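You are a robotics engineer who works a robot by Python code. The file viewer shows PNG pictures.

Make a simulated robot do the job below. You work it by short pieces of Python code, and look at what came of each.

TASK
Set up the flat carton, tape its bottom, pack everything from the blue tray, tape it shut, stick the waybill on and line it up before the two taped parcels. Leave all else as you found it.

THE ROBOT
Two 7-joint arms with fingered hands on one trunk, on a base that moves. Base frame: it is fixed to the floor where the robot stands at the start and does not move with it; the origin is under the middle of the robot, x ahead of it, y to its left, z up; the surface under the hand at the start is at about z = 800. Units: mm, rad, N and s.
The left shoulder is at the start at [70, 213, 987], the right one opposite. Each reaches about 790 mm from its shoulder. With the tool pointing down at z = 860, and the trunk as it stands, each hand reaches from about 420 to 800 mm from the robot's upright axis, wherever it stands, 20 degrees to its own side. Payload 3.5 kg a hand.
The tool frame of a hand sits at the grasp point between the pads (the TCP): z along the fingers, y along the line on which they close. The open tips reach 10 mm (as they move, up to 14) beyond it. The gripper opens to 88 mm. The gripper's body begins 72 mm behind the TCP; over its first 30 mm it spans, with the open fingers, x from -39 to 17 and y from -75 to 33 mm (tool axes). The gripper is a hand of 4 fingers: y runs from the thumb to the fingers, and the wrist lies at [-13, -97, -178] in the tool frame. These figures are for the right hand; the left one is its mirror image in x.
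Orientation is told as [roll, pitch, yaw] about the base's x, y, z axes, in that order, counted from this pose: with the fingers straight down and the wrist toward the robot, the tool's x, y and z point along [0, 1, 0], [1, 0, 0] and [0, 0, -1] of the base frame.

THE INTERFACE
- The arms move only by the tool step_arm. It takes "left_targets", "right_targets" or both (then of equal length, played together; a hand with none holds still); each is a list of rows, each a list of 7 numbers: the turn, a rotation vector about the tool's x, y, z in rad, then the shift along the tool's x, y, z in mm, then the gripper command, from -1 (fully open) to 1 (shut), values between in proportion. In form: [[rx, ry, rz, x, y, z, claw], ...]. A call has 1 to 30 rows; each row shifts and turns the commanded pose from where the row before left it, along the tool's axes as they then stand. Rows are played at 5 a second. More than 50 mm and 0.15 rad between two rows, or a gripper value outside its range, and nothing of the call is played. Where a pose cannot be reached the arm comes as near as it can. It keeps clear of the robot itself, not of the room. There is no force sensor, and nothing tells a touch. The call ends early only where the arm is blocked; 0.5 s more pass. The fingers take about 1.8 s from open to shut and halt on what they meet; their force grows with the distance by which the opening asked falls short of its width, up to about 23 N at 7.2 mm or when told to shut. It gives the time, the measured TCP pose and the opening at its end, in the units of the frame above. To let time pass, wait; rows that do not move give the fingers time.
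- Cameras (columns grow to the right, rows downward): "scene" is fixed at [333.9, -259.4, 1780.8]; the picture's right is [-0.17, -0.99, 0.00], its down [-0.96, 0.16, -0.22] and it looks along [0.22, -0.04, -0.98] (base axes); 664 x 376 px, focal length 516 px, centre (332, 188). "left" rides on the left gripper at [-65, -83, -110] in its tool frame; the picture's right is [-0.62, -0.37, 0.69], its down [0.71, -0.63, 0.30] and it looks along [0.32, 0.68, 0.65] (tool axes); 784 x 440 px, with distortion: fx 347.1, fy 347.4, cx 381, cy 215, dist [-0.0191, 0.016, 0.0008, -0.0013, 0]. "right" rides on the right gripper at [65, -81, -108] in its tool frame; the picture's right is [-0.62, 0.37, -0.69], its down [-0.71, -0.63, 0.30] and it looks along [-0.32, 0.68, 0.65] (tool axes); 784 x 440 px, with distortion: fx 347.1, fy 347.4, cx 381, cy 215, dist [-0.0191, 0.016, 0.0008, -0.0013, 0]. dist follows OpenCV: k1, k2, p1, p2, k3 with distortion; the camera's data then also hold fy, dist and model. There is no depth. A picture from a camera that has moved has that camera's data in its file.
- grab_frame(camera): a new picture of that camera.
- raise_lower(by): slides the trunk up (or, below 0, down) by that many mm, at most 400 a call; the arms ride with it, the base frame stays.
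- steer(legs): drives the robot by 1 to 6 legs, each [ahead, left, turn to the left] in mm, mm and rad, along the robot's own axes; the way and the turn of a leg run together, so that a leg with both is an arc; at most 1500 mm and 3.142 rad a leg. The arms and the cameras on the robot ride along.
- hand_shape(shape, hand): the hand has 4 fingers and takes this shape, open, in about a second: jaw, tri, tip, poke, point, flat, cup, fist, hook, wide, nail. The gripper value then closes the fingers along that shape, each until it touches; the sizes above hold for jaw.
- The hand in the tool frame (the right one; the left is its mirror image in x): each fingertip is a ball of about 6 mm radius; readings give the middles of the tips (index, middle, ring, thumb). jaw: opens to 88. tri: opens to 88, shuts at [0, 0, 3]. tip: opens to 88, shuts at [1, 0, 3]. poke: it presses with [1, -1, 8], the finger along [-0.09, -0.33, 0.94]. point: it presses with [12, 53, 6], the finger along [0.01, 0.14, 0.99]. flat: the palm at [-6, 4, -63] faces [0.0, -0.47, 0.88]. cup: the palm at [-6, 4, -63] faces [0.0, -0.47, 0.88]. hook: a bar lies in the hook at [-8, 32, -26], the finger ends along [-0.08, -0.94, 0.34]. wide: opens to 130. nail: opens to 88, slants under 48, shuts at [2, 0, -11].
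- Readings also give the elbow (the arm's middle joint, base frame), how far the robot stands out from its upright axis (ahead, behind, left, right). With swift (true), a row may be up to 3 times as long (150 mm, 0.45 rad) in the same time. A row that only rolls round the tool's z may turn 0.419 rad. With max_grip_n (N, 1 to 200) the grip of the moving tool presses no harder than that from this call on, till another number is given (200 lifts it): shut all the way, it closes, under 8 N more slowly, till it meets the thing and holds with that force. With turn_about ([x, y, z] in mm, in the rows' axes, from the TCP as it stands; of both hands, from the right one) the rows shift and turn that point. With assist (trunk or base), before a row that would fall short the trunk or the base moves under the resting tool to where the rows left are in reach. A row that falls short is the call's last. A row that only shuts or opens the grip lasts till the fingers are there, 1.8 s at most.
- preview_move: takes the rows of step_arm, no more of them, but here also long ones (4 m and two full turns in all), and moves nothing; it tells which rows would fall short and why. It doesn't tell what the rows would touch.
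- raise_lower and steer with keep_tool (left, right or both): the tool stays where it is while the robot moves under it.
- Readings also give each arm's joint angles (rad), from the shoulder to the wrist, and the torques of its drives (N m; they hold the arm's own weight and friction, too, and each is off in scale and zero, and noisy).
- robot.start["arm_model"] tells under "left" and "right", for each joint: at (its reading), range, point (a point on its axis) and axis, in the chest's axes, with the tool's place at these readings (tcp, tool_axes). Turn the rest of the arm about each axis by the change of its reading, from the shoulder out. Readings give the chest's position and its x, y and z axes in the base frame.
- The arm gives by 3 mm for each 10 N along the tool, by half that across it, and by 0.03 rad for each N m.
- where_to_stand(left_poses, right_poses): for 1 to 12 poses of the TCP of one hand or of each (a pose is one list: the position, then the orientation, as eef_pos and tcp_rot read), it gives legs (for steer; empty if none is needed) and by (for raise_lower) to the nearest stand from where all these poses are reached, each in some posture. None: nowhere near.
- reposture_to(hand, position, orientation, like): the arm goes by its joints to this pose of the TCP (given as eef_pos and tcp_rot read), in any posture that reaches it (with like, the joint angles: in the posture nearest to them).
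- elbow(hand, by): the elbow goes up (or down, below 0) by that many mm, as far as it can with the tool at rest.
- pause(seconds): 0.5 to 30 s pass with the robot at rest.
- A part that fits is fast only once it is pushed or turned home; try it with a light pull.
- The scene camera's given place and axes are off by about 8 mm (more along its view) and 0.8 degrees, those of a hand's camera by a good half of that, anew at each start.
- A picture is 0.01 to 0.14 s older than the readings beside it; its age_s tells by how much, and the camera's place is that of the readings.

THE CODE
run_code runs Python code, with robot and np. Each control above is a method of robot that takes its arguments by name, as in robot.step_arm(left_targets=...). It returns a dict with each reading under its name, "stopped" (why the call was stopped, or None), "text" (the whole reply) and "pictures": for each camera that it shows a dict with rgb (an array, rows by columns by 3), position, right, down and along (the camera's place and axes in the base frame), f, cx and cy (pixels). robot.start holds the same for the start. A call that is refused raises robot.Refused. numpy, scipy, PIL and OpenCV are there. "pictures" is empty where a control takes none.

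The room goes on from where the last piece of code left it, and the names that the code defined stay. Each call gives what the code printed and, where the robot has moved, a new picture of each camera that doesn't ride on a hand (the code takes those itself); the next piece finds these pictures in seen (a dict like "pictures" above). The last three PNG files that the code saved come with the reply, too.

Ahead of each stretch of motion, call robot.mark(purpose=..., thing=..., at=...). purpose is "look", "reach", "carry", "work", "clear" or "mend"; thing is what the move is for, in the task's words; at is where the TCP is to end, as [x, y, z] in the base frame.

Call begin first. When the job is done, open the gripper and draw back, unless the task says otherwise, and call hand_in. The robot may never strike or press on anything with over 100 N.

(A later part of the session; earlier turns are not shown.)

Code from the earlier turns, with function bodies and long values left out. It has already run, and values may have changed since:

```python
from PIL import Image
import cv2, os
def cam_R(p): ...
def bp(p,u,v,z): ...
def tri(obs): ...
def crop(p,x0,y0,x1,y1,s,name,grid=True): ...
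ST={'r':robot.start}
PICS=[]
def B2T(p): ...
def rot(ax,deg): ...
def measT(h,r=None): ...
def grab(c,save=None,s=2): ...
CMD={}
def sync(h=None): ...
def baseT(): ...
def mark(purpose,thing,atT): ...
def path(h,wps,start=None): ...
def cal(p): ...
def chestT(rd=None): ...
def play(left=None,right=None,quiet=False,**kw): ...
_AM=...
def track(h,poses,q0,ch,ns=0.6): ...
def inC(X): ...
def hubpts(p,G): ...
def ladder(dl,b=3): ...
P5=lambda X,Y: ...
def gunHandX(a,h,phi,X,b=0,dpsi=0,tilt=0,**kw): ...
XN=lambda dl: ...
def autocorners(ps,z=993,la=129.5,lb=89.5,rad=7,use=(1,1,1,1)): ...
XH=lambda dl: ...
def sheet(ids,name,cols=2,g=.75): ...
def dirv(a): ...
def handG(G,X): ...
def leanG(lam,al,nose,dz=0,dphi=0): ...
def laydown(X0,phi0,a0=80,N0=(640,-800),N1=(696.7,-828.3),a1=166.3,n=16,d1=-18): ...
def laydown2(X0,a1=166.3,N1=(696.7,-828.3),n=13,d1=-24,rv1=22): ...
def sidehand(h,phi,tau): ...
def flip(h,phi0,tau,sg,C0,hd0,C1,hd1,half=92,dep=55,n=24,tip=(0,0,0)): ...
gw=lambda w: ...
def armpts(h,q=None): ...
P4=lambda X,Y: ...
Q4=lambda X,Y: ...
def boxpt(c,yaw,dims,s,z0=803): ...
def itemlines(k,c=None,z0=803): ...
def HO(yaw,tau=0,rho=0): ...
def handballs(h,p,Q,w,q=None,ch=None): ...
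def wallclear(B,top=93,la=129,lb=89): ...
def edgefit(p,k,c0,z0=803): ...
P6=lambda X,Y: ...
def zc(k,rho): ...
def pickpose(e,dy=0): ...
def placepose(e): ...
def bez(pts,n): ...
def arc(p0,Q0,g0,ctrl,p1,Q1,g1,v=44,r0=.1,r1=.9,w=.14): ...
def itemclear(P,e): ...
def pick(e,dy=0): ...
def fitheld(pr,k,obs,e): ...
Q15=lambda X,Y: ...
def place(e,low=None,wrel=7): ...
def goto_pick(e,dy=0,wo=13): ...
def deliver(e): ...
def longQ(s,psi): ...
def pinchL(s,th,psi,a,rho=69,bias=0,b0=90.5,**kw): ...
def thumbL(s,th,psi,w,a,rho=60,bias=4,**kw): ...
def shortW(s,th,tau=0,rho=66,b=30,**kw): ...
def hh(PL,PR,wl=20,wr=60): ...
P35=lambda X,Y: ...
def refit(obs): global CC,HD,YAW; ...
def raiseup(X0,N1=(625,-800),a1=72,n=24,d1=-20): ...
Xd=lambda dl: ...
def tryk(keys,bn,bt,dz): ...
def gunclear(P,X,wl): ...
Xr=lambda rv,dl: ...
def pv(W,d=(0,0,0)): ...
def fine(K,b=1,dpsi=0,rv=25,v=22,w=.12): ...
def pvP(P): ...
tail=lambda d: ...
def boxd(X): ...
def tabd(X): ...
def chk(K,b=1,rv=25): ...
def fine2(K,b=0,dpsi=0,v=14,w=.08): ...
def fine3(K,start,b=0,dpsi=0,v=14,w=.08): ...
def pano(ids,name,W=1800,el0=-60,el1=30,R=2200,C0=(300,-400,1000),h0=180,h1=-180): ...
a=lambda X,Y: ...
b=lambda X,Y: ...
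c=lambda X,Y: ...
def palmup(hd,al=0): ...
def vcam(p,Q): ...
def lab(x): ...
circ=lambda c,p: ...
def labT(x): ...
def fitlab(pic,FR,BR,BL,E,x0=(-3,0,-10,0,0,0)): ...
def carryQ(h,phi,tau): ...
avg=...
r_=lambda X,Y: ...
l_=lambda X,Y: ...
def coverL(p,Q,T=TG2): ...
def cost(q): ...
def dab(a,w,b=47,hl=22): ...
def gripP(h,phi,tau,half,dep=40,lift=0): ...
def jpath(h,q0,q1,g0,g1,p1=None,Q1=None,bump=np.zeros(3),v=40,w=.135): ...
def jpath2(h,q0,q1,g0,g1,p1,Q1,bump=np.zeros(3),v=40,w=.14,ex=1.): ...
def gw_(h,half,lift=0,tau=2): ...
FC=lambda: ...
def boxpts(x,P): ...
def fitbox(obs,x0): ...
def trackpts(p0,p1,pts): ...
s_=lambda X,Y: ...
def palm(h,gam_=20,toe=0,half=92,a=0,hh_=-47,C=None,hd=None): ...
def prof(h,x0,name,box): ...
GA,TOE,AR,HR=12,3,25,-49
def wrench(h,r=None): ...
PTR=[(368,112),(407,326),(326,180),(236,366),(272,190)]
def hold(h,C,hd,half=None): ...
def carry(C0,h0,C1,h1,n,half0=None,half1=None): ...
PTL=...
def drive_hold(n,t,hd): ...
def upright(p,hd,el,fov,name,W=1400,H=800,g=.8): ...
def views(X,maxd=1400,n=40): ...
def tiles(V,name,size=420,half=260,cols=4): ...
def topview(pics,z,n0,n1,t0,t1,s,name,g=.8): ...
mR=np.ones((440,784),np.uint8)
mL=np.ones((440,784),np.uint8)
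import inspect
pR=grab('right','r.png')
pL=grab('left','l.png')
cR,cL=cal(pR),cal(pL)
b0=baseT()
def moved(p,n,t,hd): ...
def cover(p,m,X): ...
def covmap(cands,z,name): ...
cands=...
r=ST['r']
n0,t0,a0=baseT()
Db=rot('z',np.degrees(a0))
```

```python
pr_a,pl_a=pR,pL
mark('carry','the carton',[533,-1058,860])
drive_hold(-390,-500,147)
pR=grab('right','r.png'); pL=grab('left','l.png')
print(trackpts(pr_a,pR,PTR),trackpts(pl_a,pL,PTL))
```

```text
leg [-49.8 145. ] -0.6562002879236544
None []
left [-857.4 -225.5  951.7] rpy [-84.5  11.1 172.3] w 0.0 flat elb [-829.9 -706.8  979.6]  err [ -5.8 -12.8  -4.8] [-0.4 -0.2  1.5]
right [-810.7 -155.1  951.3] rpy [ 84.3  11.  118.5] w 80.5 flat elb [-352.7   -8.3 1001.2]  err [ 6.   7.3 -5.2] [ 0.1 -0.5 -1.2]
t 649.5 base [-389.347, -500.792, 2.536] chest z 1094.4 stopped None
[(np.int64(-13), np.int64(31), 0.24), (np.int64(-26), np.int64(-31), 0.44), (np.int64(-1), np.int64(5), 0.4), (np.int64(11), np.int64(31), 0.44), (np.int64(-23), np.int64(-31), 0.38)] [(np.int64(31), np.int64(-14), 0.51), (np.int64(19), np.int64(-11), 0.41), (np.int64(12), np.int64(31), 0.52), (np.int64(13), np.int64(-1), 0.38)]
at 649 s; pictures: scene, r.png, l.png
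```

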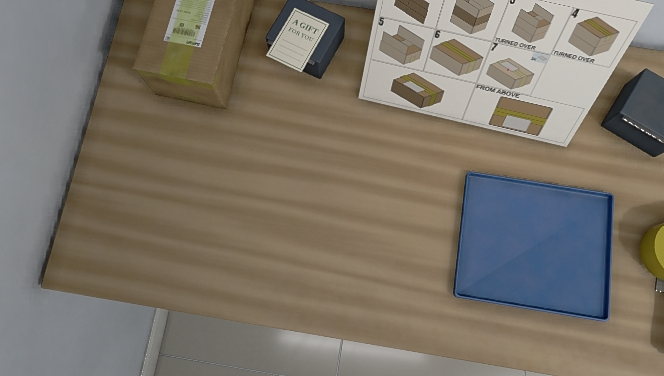

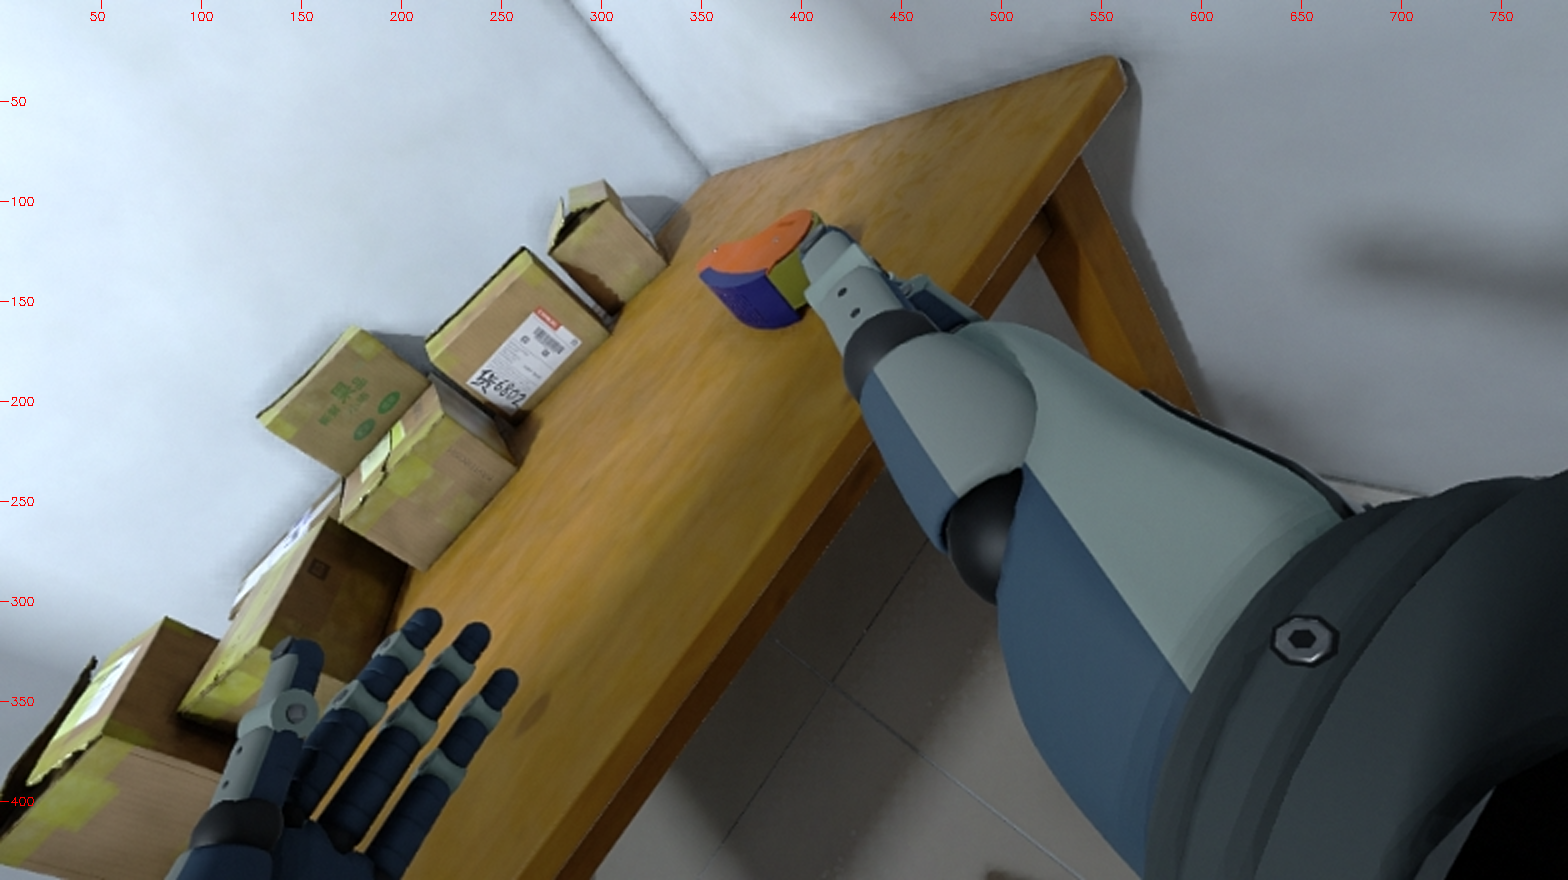

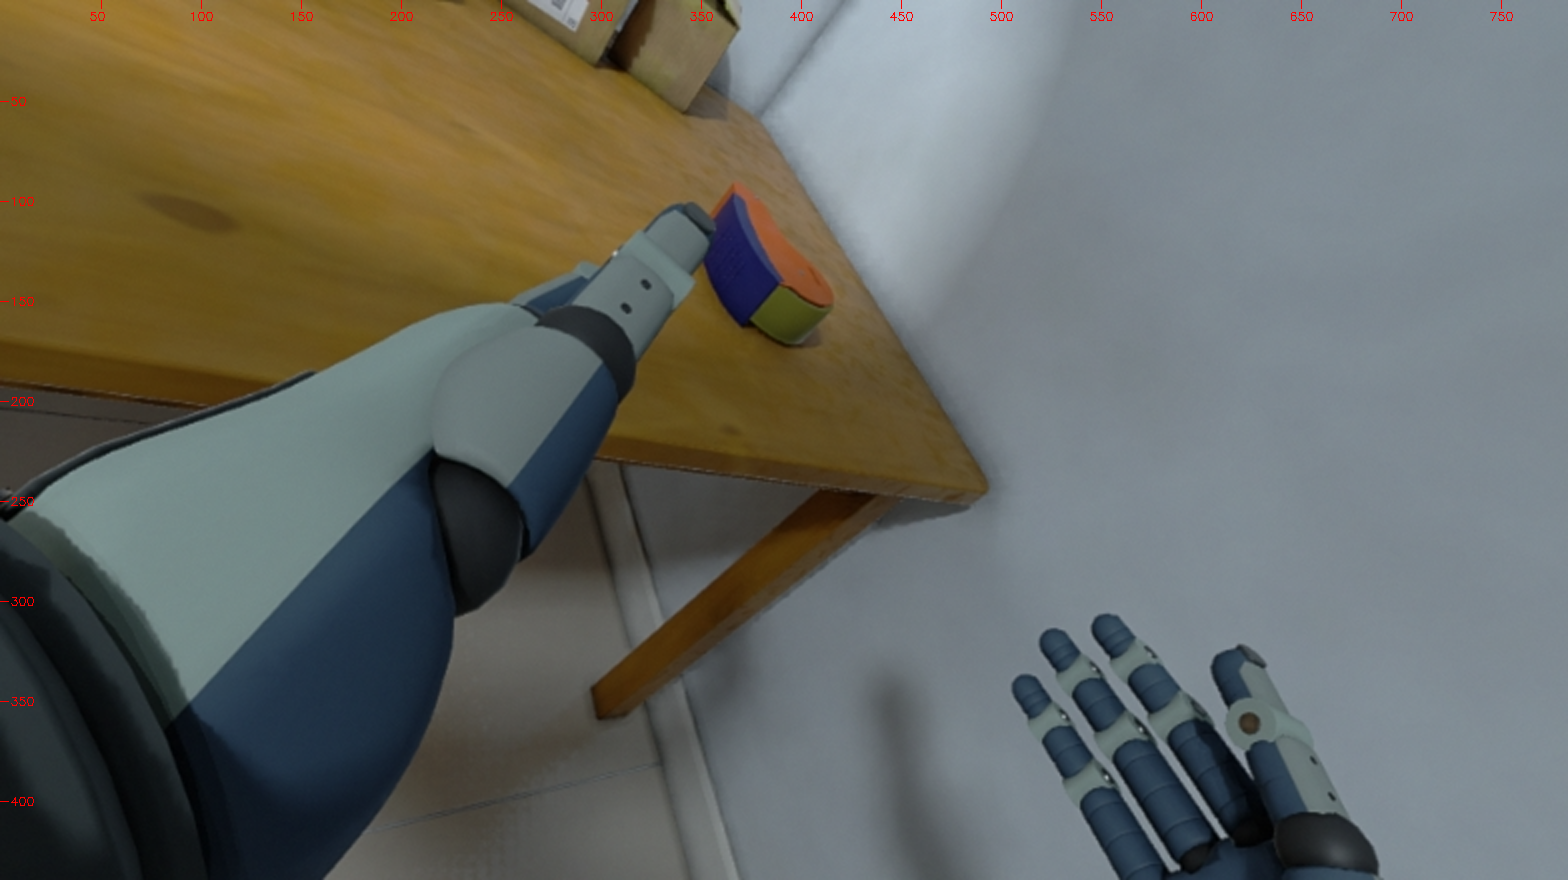

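```python
r=ST['r']; print(r['text'])
cR,cL=cal(pR),cal(pL)
for z in(0,103,184): print(z,[np.round(bp(cR,u,v,z)).tolist() for u,v in[(493,436),(520,439),(416,341),(300,439),(560,439)]])
crop(pR,400,340,600,440,7,'a.png')
```

```text
time: 649.5
left_eef_pos: [-884.0, 67.0, 951.7]
left_tcp_rot: [-1.475, 0.194, 2.675]
left_grip_width: 0.0
left_shape: flat
left_fingertips: [[-10.5, 81.1, -21.4], [9.1, 89.1, -15.0], [27.9, 81.3, -19.4], [-34.7, 47.6, -39.9]]
left_joint angles: [0.972, 0.88, 1.778, 2.143, -0.197, 0.75, -0.353]
left_joint torques: [10.62, 2.95, 6.38, 2.59, -1.25, -0.19, -0.09]
left_elbow: [-1015.3, -396.9, 979.6]
right_eef_pos: [-816.9, 118.3, 951.3]
right_tcp_rot: [1.472, 0.192, 1.736]
right_grip_width: 80.5
right_shape: flat
right_fingertips: [[10.0, 80.8, -20.9], [-8.9, 89.3, -15.8], [-27.4, 81.8, -19.7], [34.3, 48.3, -40.3]]
right_joint angles: [1.094, 0.901, 1.641, 2.135, -0.222, 0.735, -0.288]
right_joint torques: [12.46, 2.45, 7.54, 4.69, -1.48, -0.17, -0.04]
right_elbow: [-336.1, 107.4, 1001.2]
trunk travel left (down, up): [-658.0, 182.0]
robot x, y, heading: [-531.6, -346.1, 2.203]
stands out: [624.0, 265.0, 488.0, 490.0]
chest position: [-531.7, -345.7, 1094.4]
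chest axes: [[-0.5897, 0.8076, -0.0033], [-0.8076, -0.5897, 0.0006], [-0.0015, 0.003, 1.0]]
0 [[-1207.0, -238.0, 0.0], [-1144.0, -199.0, 0.0], [-1627.0, -161.0, 0.0], [-1843.0, -733.0, 0.0], [-1064.0, -138.0, 0.0]]
103 [[-1155.0, -231.0, 103.0], [-1098.0, -196.0, 103.0], [-1534.0, -161.0, 103.0], [-1728.0, -677.0, 103.0], [-1026.0, -141.0, 103.0]]
184 [[-1114.0, -225.0, 184.0], [-1061.0, -193.0, 184.0], [-1460.0, -161.0, 184.0], [-1637.0, -633.0, 184.0], [-996.0, -143.0, 184.0]]
at 649 s; pictures: a.png
```

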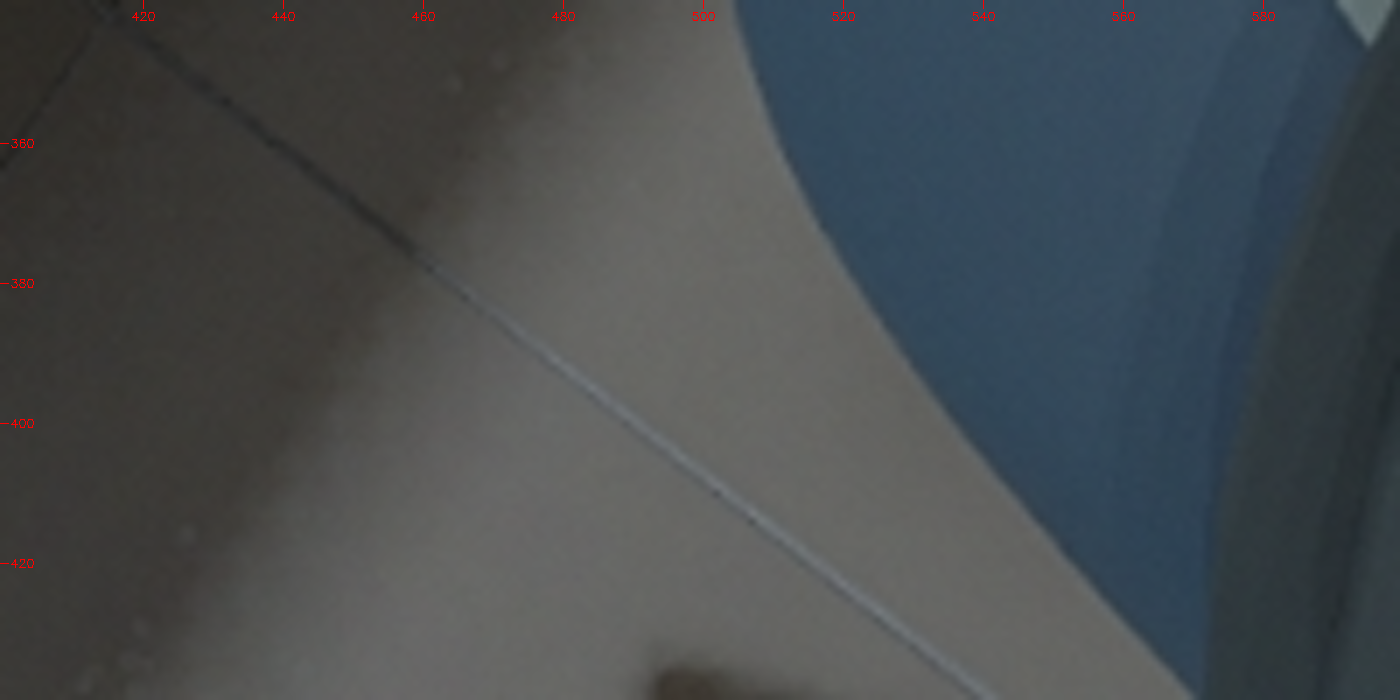

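```python
sync('left'); sync('right')
n0,t0,a0=baseT(); hd=np.degrees(a0)
for g_,ah,z in[(45,500,900),(55,480,880),(60,450,850),(50,520,850)]:
    C=np.array([n0,t0,z])+ah*dirv(hd); out=[]
    for h in('left','right'):
        p,Q,_=palm(h,g_,3,130,AR,HR,C=C,hd=hd); P=path(h,[dict(p=p,R=Q)])
        Qs,e,mg,w=track(h,P,np.array(ST['r'][h+'_joint angles']),chestT()); out.append((len(P),round(e,1),round(mg,2),w,Qs[-1].round(2)))
    print(g_,ah,z,out)
for h in('left','right'): print(h,_AM[h]['lo'],_AM[h]['hi'])
```

```text
45 500 900 [(5, 0.0, np.float64(0.36), (1, 4), array([1.1, 1. , 1.8, 2.1, 0.7, 0.5, 0.5])), (5, 0.0, np.float64(0.37), (1, 4), array([1.2, 1. , 1.7, 2.1, 0.6, 0.5, 0.5]))]
55 480 880 [(7, 0.0, np.float64(0.35), (1, 4), array([1.2, 0.9, 1.8, 2.1, 0.8, 0.4, 0.7])), (7, 0.0, np.float64(0.36), (2, 4), array([1.3, 1. , 1.7, 2.1, 0.8, 0.4, 0.7]))]
60 450 850 [(7, 0.0, np.float64(0.33), (2, 4), array([1.1, 1. , 1.8, 2.1, 0.8, 0.4, 0.7])), (7, 0.0, np.float64(0.33), (2, 4), array([1.2, 1. , 1.7, 2.1, 0.8, 0.4, 0.7]))]
50 520 850 [(6, 0.0, np.float64(0.39), (0, 4), array([1.1, 0.9, 1.8, 1.9, 0.6, 0.4, 0.4])), (6, 0.0, np.float64(0.4), (0, 4), array([1.2, 0.9, 1.7, 1.9, 0.6, 0.4, 0.5]))]
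left [-1.2 -0.4 -2.6  0.  -1.5 -2.  -3. ] [3.  2.6 2.6 2.5 1.5 2.  3. ]
right [-1.2 -0.4 -2.6  0.  -1.5 -2.  -3. ] [3.  2.6 2.6 2.5 1.5 2.  3. ]
at 649 s; pictures: none, as the robot has not moved
```

```python
C=np.array([n0,t0,900])+480*dirv(hd); PP={}
for h in('left','right'):
    p,Q,_=palm(h,55,3,130,AR,HR,C=C,hd=hd); PP[h]=path(h,[dict(p=p,R=Q,n=8)])
mark('mend','the fallen carton',PP['right'][-1][0])
play(PP['left'],PP['right'])
pR=grab('right','r.png'); pL=grab('left','l.png')
```

```text
left [-846.2 -289.6  870.8] rpy [ -58.9   48.  -175.6] w 0.0 flat elb [-845.  -723.4 1037.7]  err [-0.7 -3.1 -2. ] [ 0.  -0.1 -0. ]
right [-748.7 -150.4  874. ] rpy [ 59.1  48.  106.1] w 80.5 flat elb [-349.6    5.4 1058.4]  err [ 1.7 -1.3  1.2] [-0.1  0.1 -0.2]
t 651.5 base [-389.314, -500.887, 2.536] chest z 1091.6 stopped None
at 651 s; pictures: scene, r.png, l.png
```

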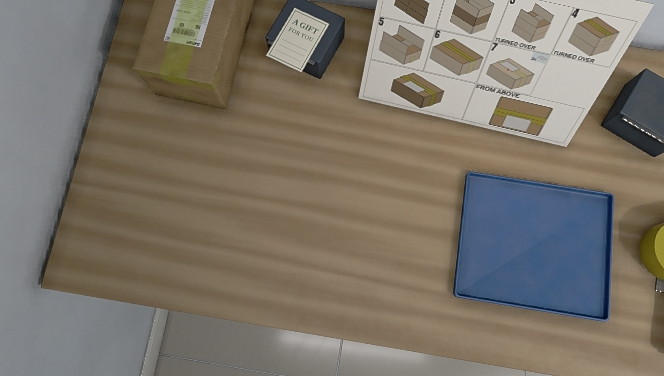

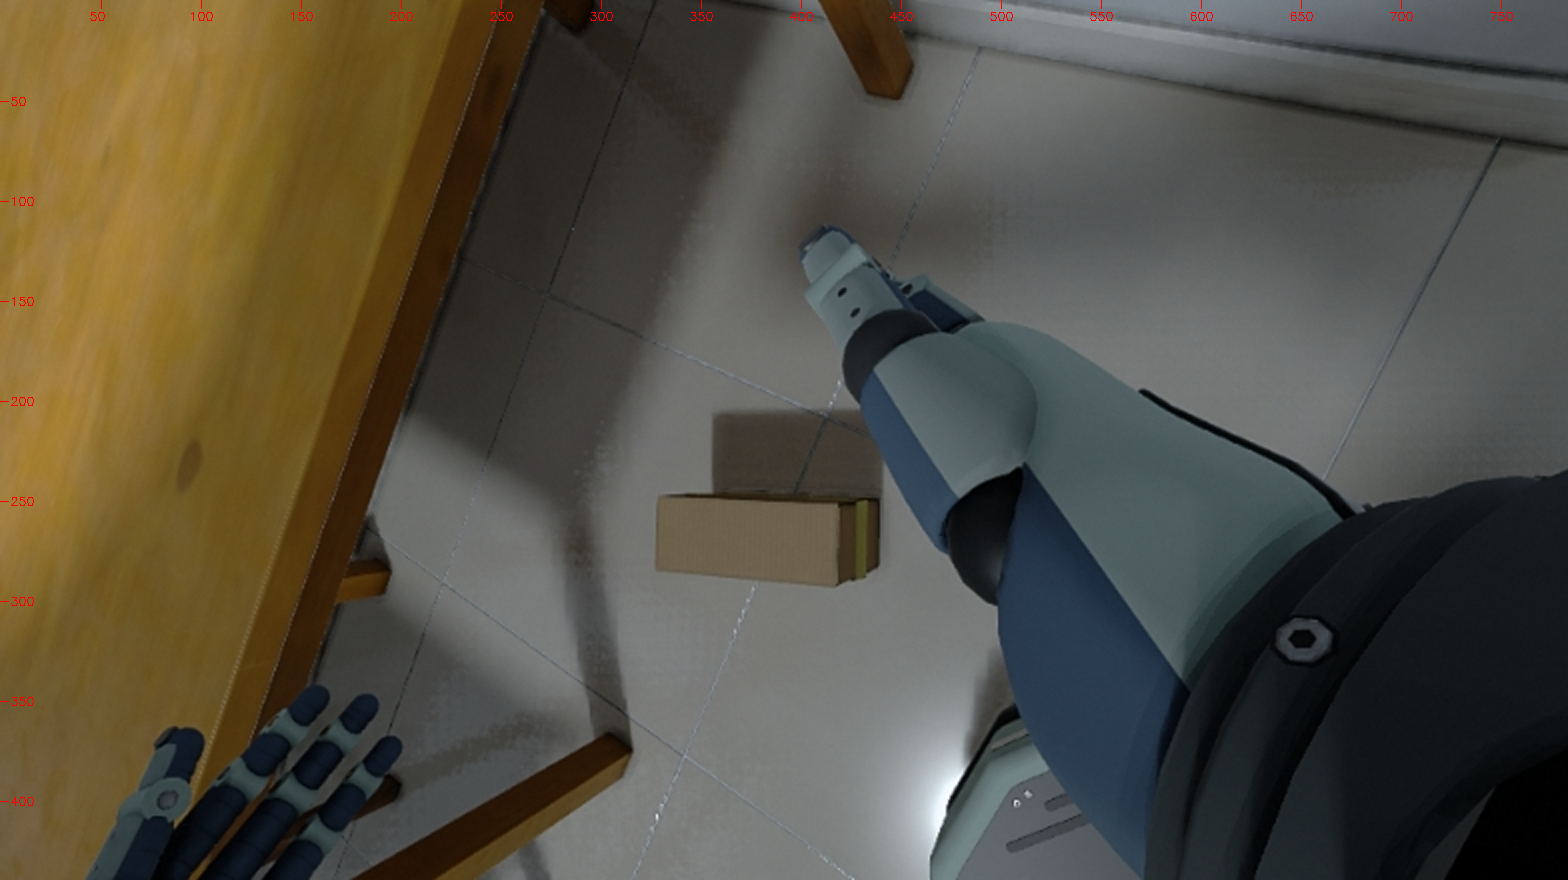

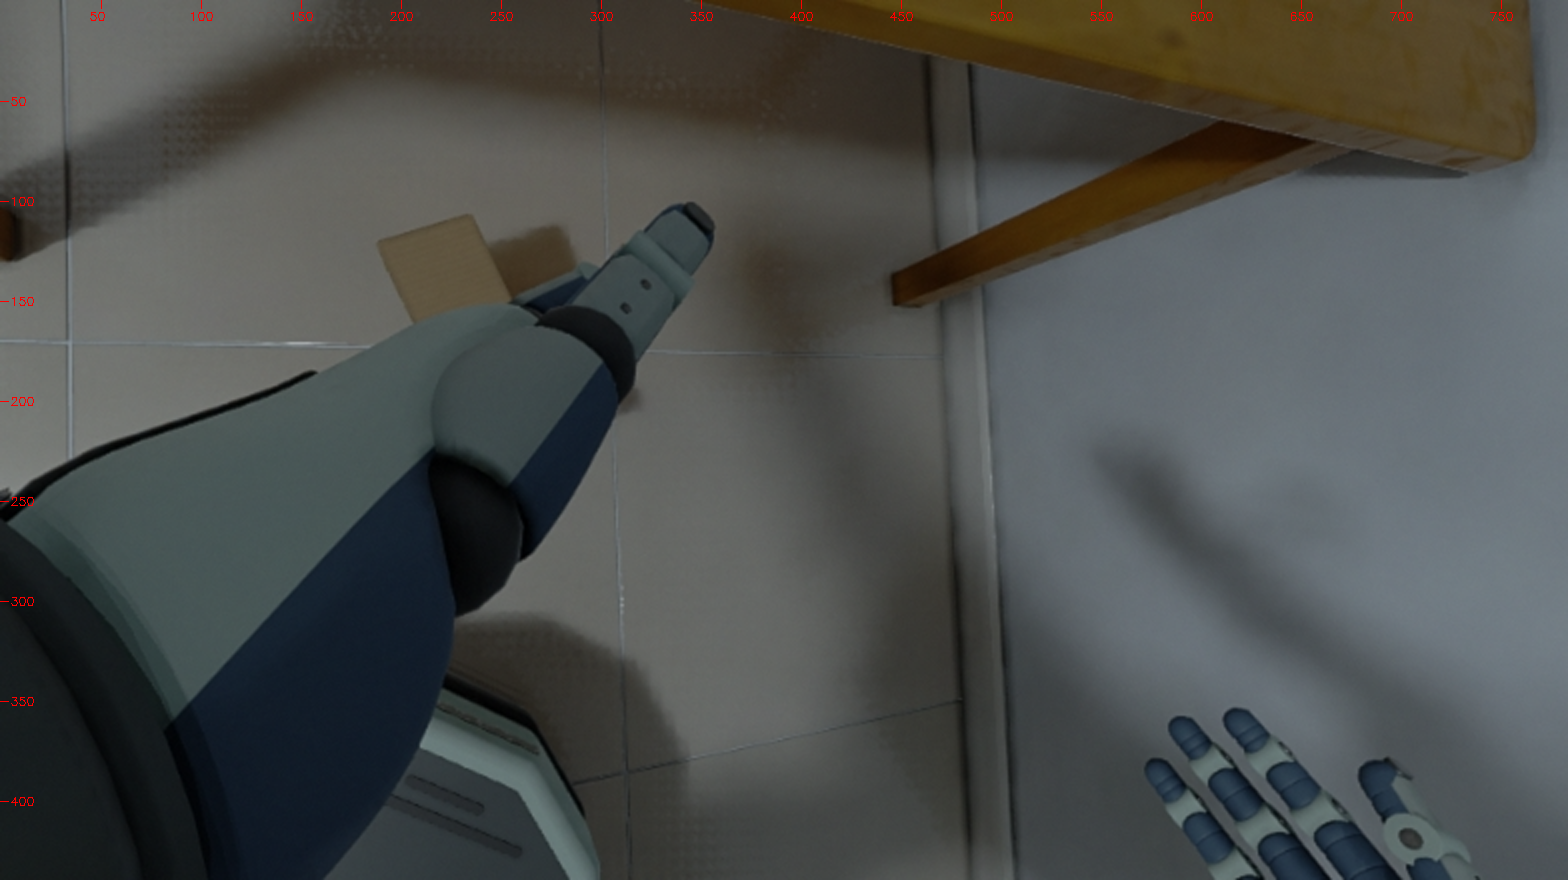

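```python
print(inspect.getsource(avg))
aR=avg('right',6); aL=avg('left',6)
g_=dict(aR); g_['rgb']=((aR['rgb']/255.)**.7*255).astype(np.uint8); crop(g_,310,220,460,310,10,'a.png')
g_=dict(aL); g_['rgb']=((aL['rgb']/255.)**.6*255).astype(np.uint8); crop(g_,170,90,330,220,8,'b.png')
```

```text
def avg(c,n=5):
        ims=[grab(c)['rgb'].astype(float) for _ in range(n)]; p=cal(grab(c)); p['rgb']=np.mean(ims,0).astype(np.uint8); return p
at 651 s; pictures: a.png, b.png
```

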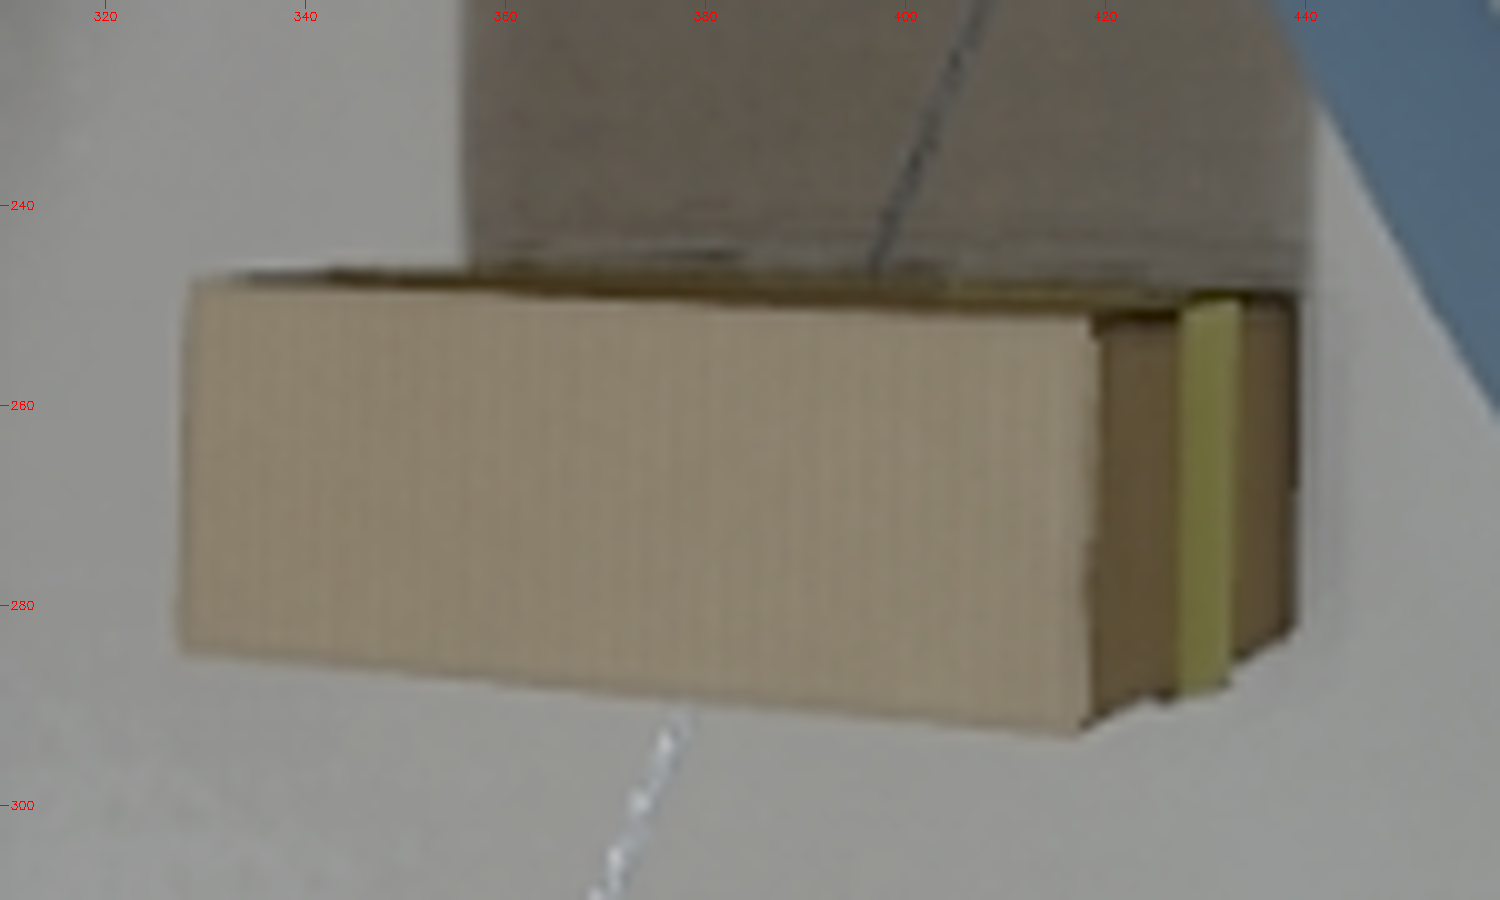

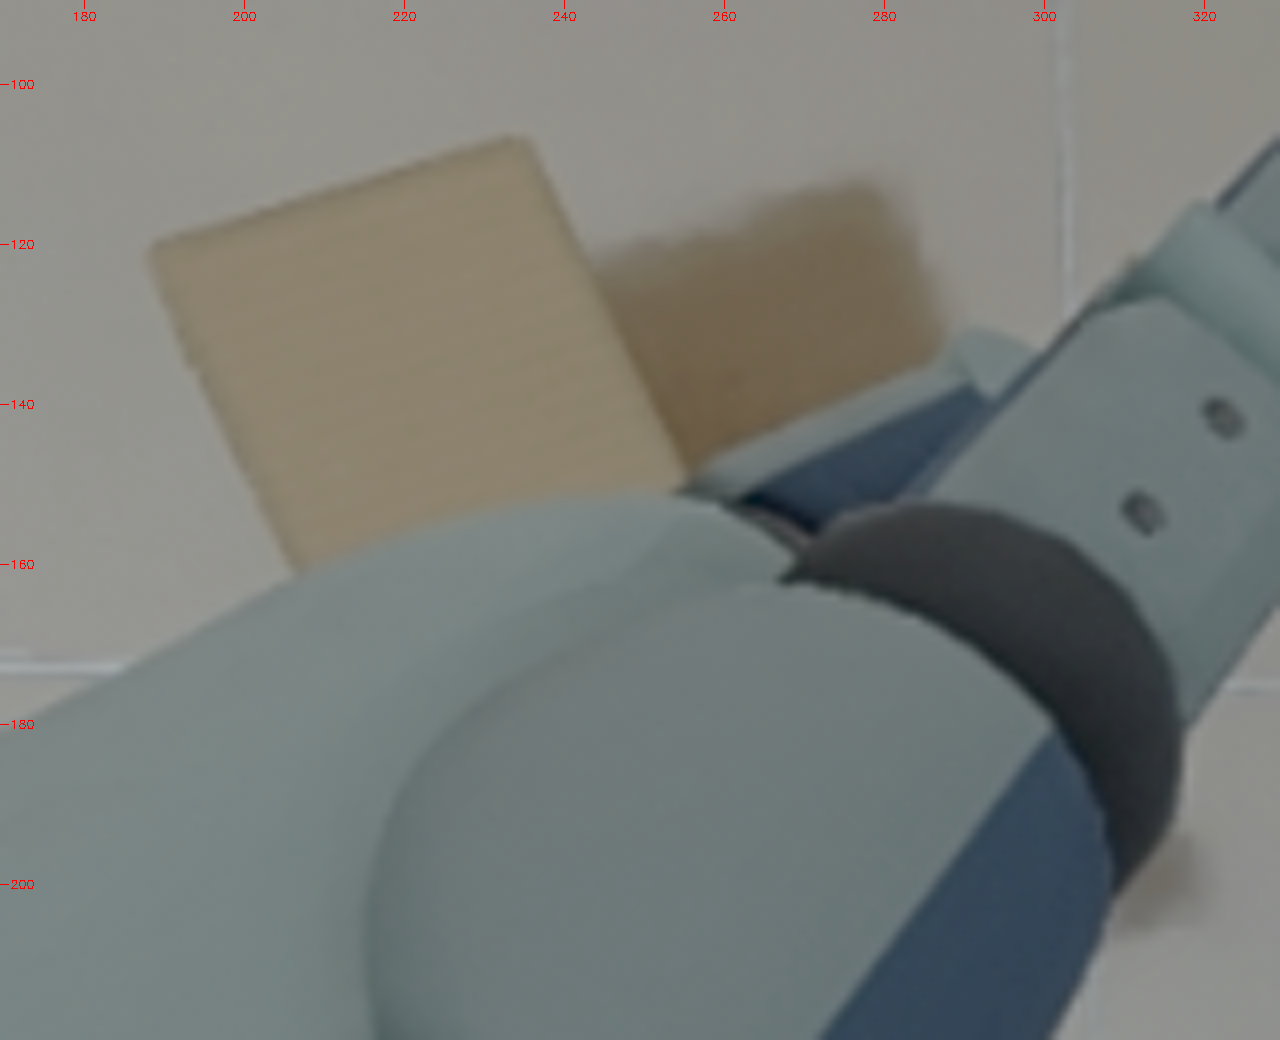

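```python
for u,v in[(328.8,247.5),(418.8,251),(417.8,293),(327.2,284.5)]: print(np.round(bp(aR,u,v,184)),end=' ')
print()
for u,v in[(439,248.5),(439,282)]: print(np.round(bp(aR,u,v,0)),end=' ')
print()
for u,v in[(188,120),(235.5,106),(207,161),(256,150)]: print(np.round(bp(aL,u,v,184)),end=' ')
print()
print(tri([(aR,328.8,247.5),(aL,235.5,106)]),tri([(aR,327.2,284.5),(aL,188,120)]))
print('legs',[np.round(bp(aR,u,v,0)) for u,v in[(315,374),(306,366),(449,49),(456,34),(195,290)]],[np.round(bp(aL,u,v,0)) for u,v in[(446,152),(8,130)]])
print('table edge',[np.round(bp(aR,u,v,740)) for u,v in[(220,20),(150,220),(110,340)]],[np.round(bp(aL,u,v,740)) for u,v in[(450,12),(700,72)]])
print('base',[np.round(bp(aR,u,v,0)) for u,v in[(508,352),(473,402),(465,430)]],[np.round(bp(aL,u,v,0)) for u,v in[(225,338),(266,356),(292,405)]])
g_=dict(aR); g_['rgb']=((aR['rgb']/255.)**.4*255).astype(np.uint8); im=g_['rgb'][240:258,320:445]; Image.fromarray(cv2.resize(im,None,fx=12,fy=36,interpolation=cv2.INTER_CUBIC)).save('a.png')
sheet(list(range(len(PICS)-60,len(PICS)-20,5)),'b.png')
```

```text
[-1148.  -349.   184.] [-908. -247.  184.] [-869. -343.  184.] [-1110.  -444.   184.] 
[-902. -245.    0.] [-863. -336.    0.] 
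[-1114.  -439.   184.] [-1152.  -345.   184.] [-1027.  -405.   184.] [-1055.  -305.   184.] 
(array([-1149. ,  -347. ,   186.5]), [2.721897162479522, 2.721897162479647]) (array([-1109.5,  -440.2,   189.9]), [2.7512635482097725, 2.7512635482097014])
legs [array([-1120.,  -814.,     0.]), array([-1162.,  -810.,     0.]), array([-1114.,   321.,    -0.]), array([-1111.,   368.,     0.]), array([-1756.,  -829.,    -0.])] [array([-1117.,   325.,     0.]), array([-1118.,  -803.,     0.])]
table edge [array([-1082.,   -13.,   740.]), array([-1088.,  -263.,   740.]), array([-1089.,  -430.,   740.])] [array([-1069.,  -160.,   740.]), array([-1068.,   260.,   740.])]
base [array([-617., -421.,    0.]), array([-643., -597.,    0.]), array([-631., -680.,    0.])] [array([-598., -387.,    0.]), array([-533., -287.,    0.]), array([-387., -223.,    0.])]
at 651 s; pictures: a.png, b.png
```

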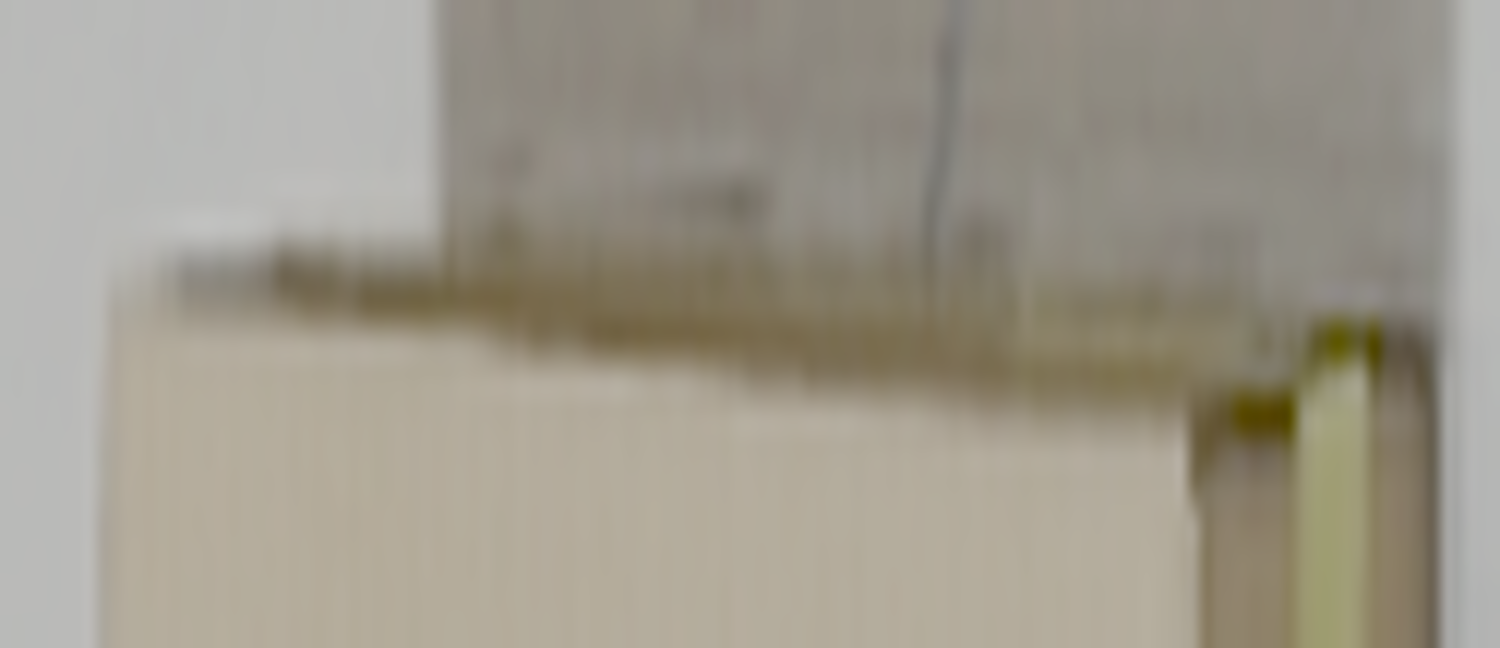

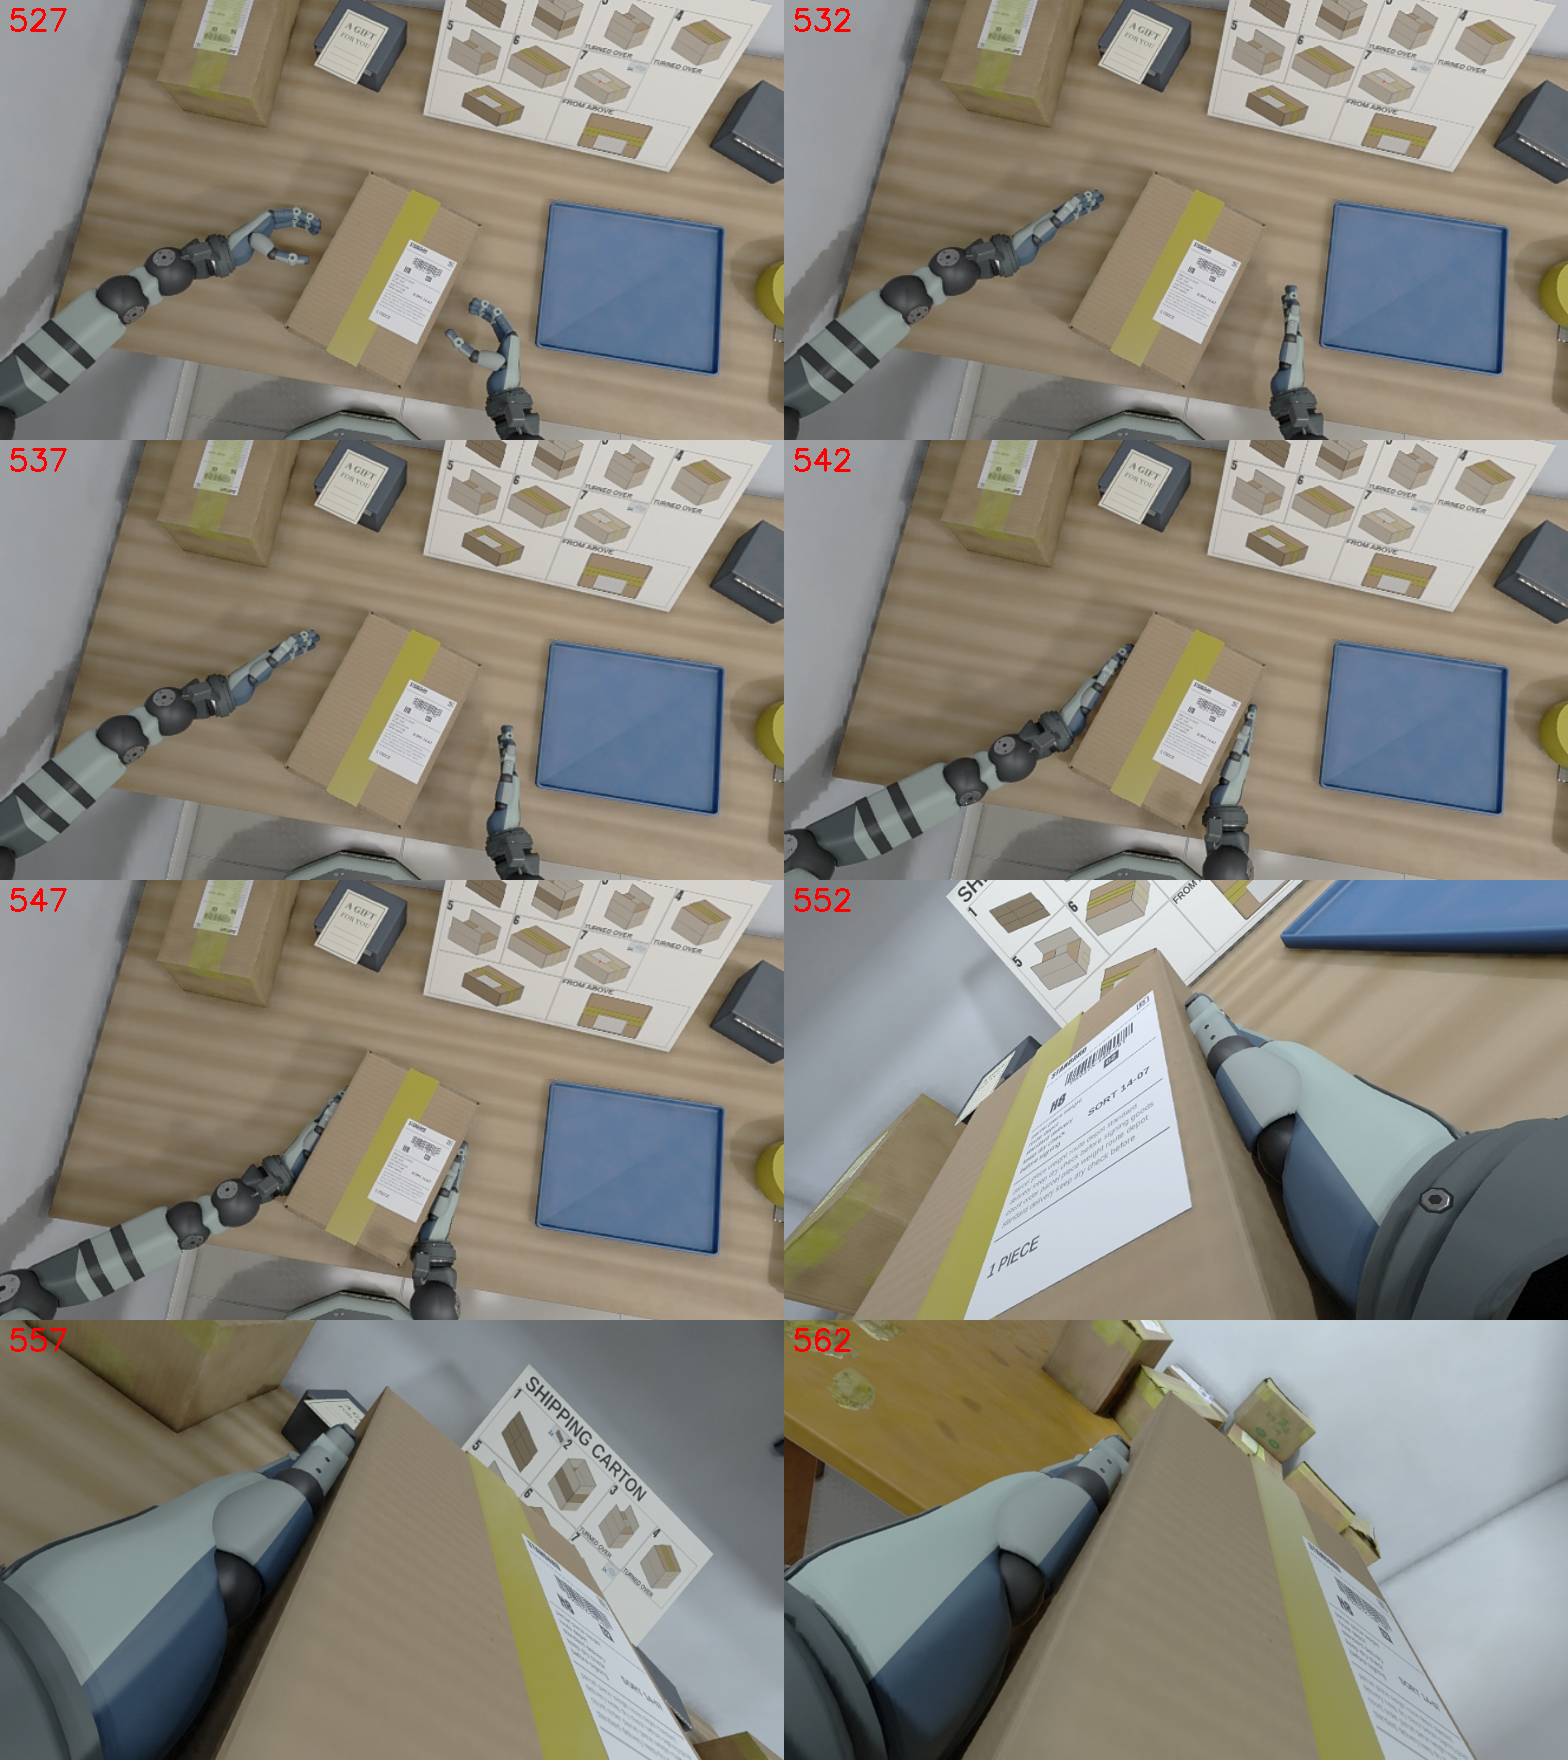

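```python
import linecache
from collections import defaultdict
D=defaultdict(list)
for p in PICS:
    d=p['rd']
    for h in('left','right'): D[(h,d[h+'_shape'])].append((p['id'],p['cam'],round(d[h+'_grip_width'])))
for k,v in D.items(): print(k,len(v),v[:6])
last=None
for p in PICS:
    d=p['rd']; b=d['robot x, y, heading']
    if last and np.linalg.norm(np.array(b)-last[0])>5: print(p['id'],'from',last,'to',b,d['time'])
    last=(b,d['time'])
crop(PICS[527],150,140,480,376,5,'a.png'); crop(PICS[537],150,140,480,376,5,'b.png')
```

```text
('left', 'jaw') 479 [(0, 'scene', 88), (1, 'left', 88), (2, 'right', 88), (3, 'left', 88), (4, 'right', 88), (5, 'scene', 88)]
('right', 'jaw') 450 [(0, 'scene', 88), (1, 'left', 88), (2, 'right', 88), (3, 'left', 88), (4, 'right', 88), (5, 'scene', 88)]
('left', 'flat') 108 [(9, 'left', 0), (10, 'right', 0), (11, 'scene', 0), (12, 'scene', 0), (13, 'left', 0), (14, 'right', 0)]
('right', 'flat') 107 [(9, 'left', 0), (10, 'right', 0), (11, 'scene', 0), (12, 'scene', 0), (13, 'left', 0), (14, 'right', 0)]
('right', 'wide') 30 [(87, 'scene', 130), (88, 'right', 130), (89, 'left', 130), (90, 'scene', 130), (91, 'right', 130), (92, 'left', 130)]
3 from ([0.3, 1.3, 0.005], 0.0) to [-36.5, -94.5, -0.334] 1.9
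13 from ([-36.6, -94.6, -0.334], 11.1) to [-61.9, -185.8, -0.338] 16.2
56 from ([-61.9, -185.8, -0.338], 68.6) to [-105.8, -168.0, -0.329] 75.6
70 from ([-105.8, -167.9, -0.329], 98.1) to [-68.8, -184.4, -0.337] 100.9
125 from ([-68.8, -184.4, -0.337], 156.9) to [-138.7, -386.4, -0.331] 164.0
137 from ([-138.7, -386.3, -0.331], 184.4) to [-38.1, -193.7, -0.335] 192.3
185 from ([-38.1, -193.7, -0.335], 235.1) to [-65.3, -138.1, -0.334] 237.1
264 from ([-65.2, -138.2, -0.334], 287.7) to [-165.8, -521.7, -0.326] 291.6
272 from ([-165.8, -521.7, -0.326], 304.3) to [11.9, -151.3, -0.336] 311.3
322 from ([11.8, -151.4, -0.336], 462.3) to [-163.6, -504.7, -0.345] 470.8
328 from ([-163.6, -504.7, -0.345], 482.7) to [-123.2, -86.0, -0.338] 485.9
397 from ([-123.2, -86.0, -0.338], 526.9) to [-91.0, -448.2, -0.327] 534.3
414 from ([-91.0, -448.2, -0.327], 554.9) to [-22.6, -81.7, -0.324] 560.6
558 from ([-22.6, -81.6, -0.324], 616.8) to [-494.7, -199.2, 2.889] 645.5
569 from ([-494.7, -199.2, 2.889], 645.5) to [-531.6, -346.1, 2.203] 649.5
at 651 s; pictures: a.png, b.png
```

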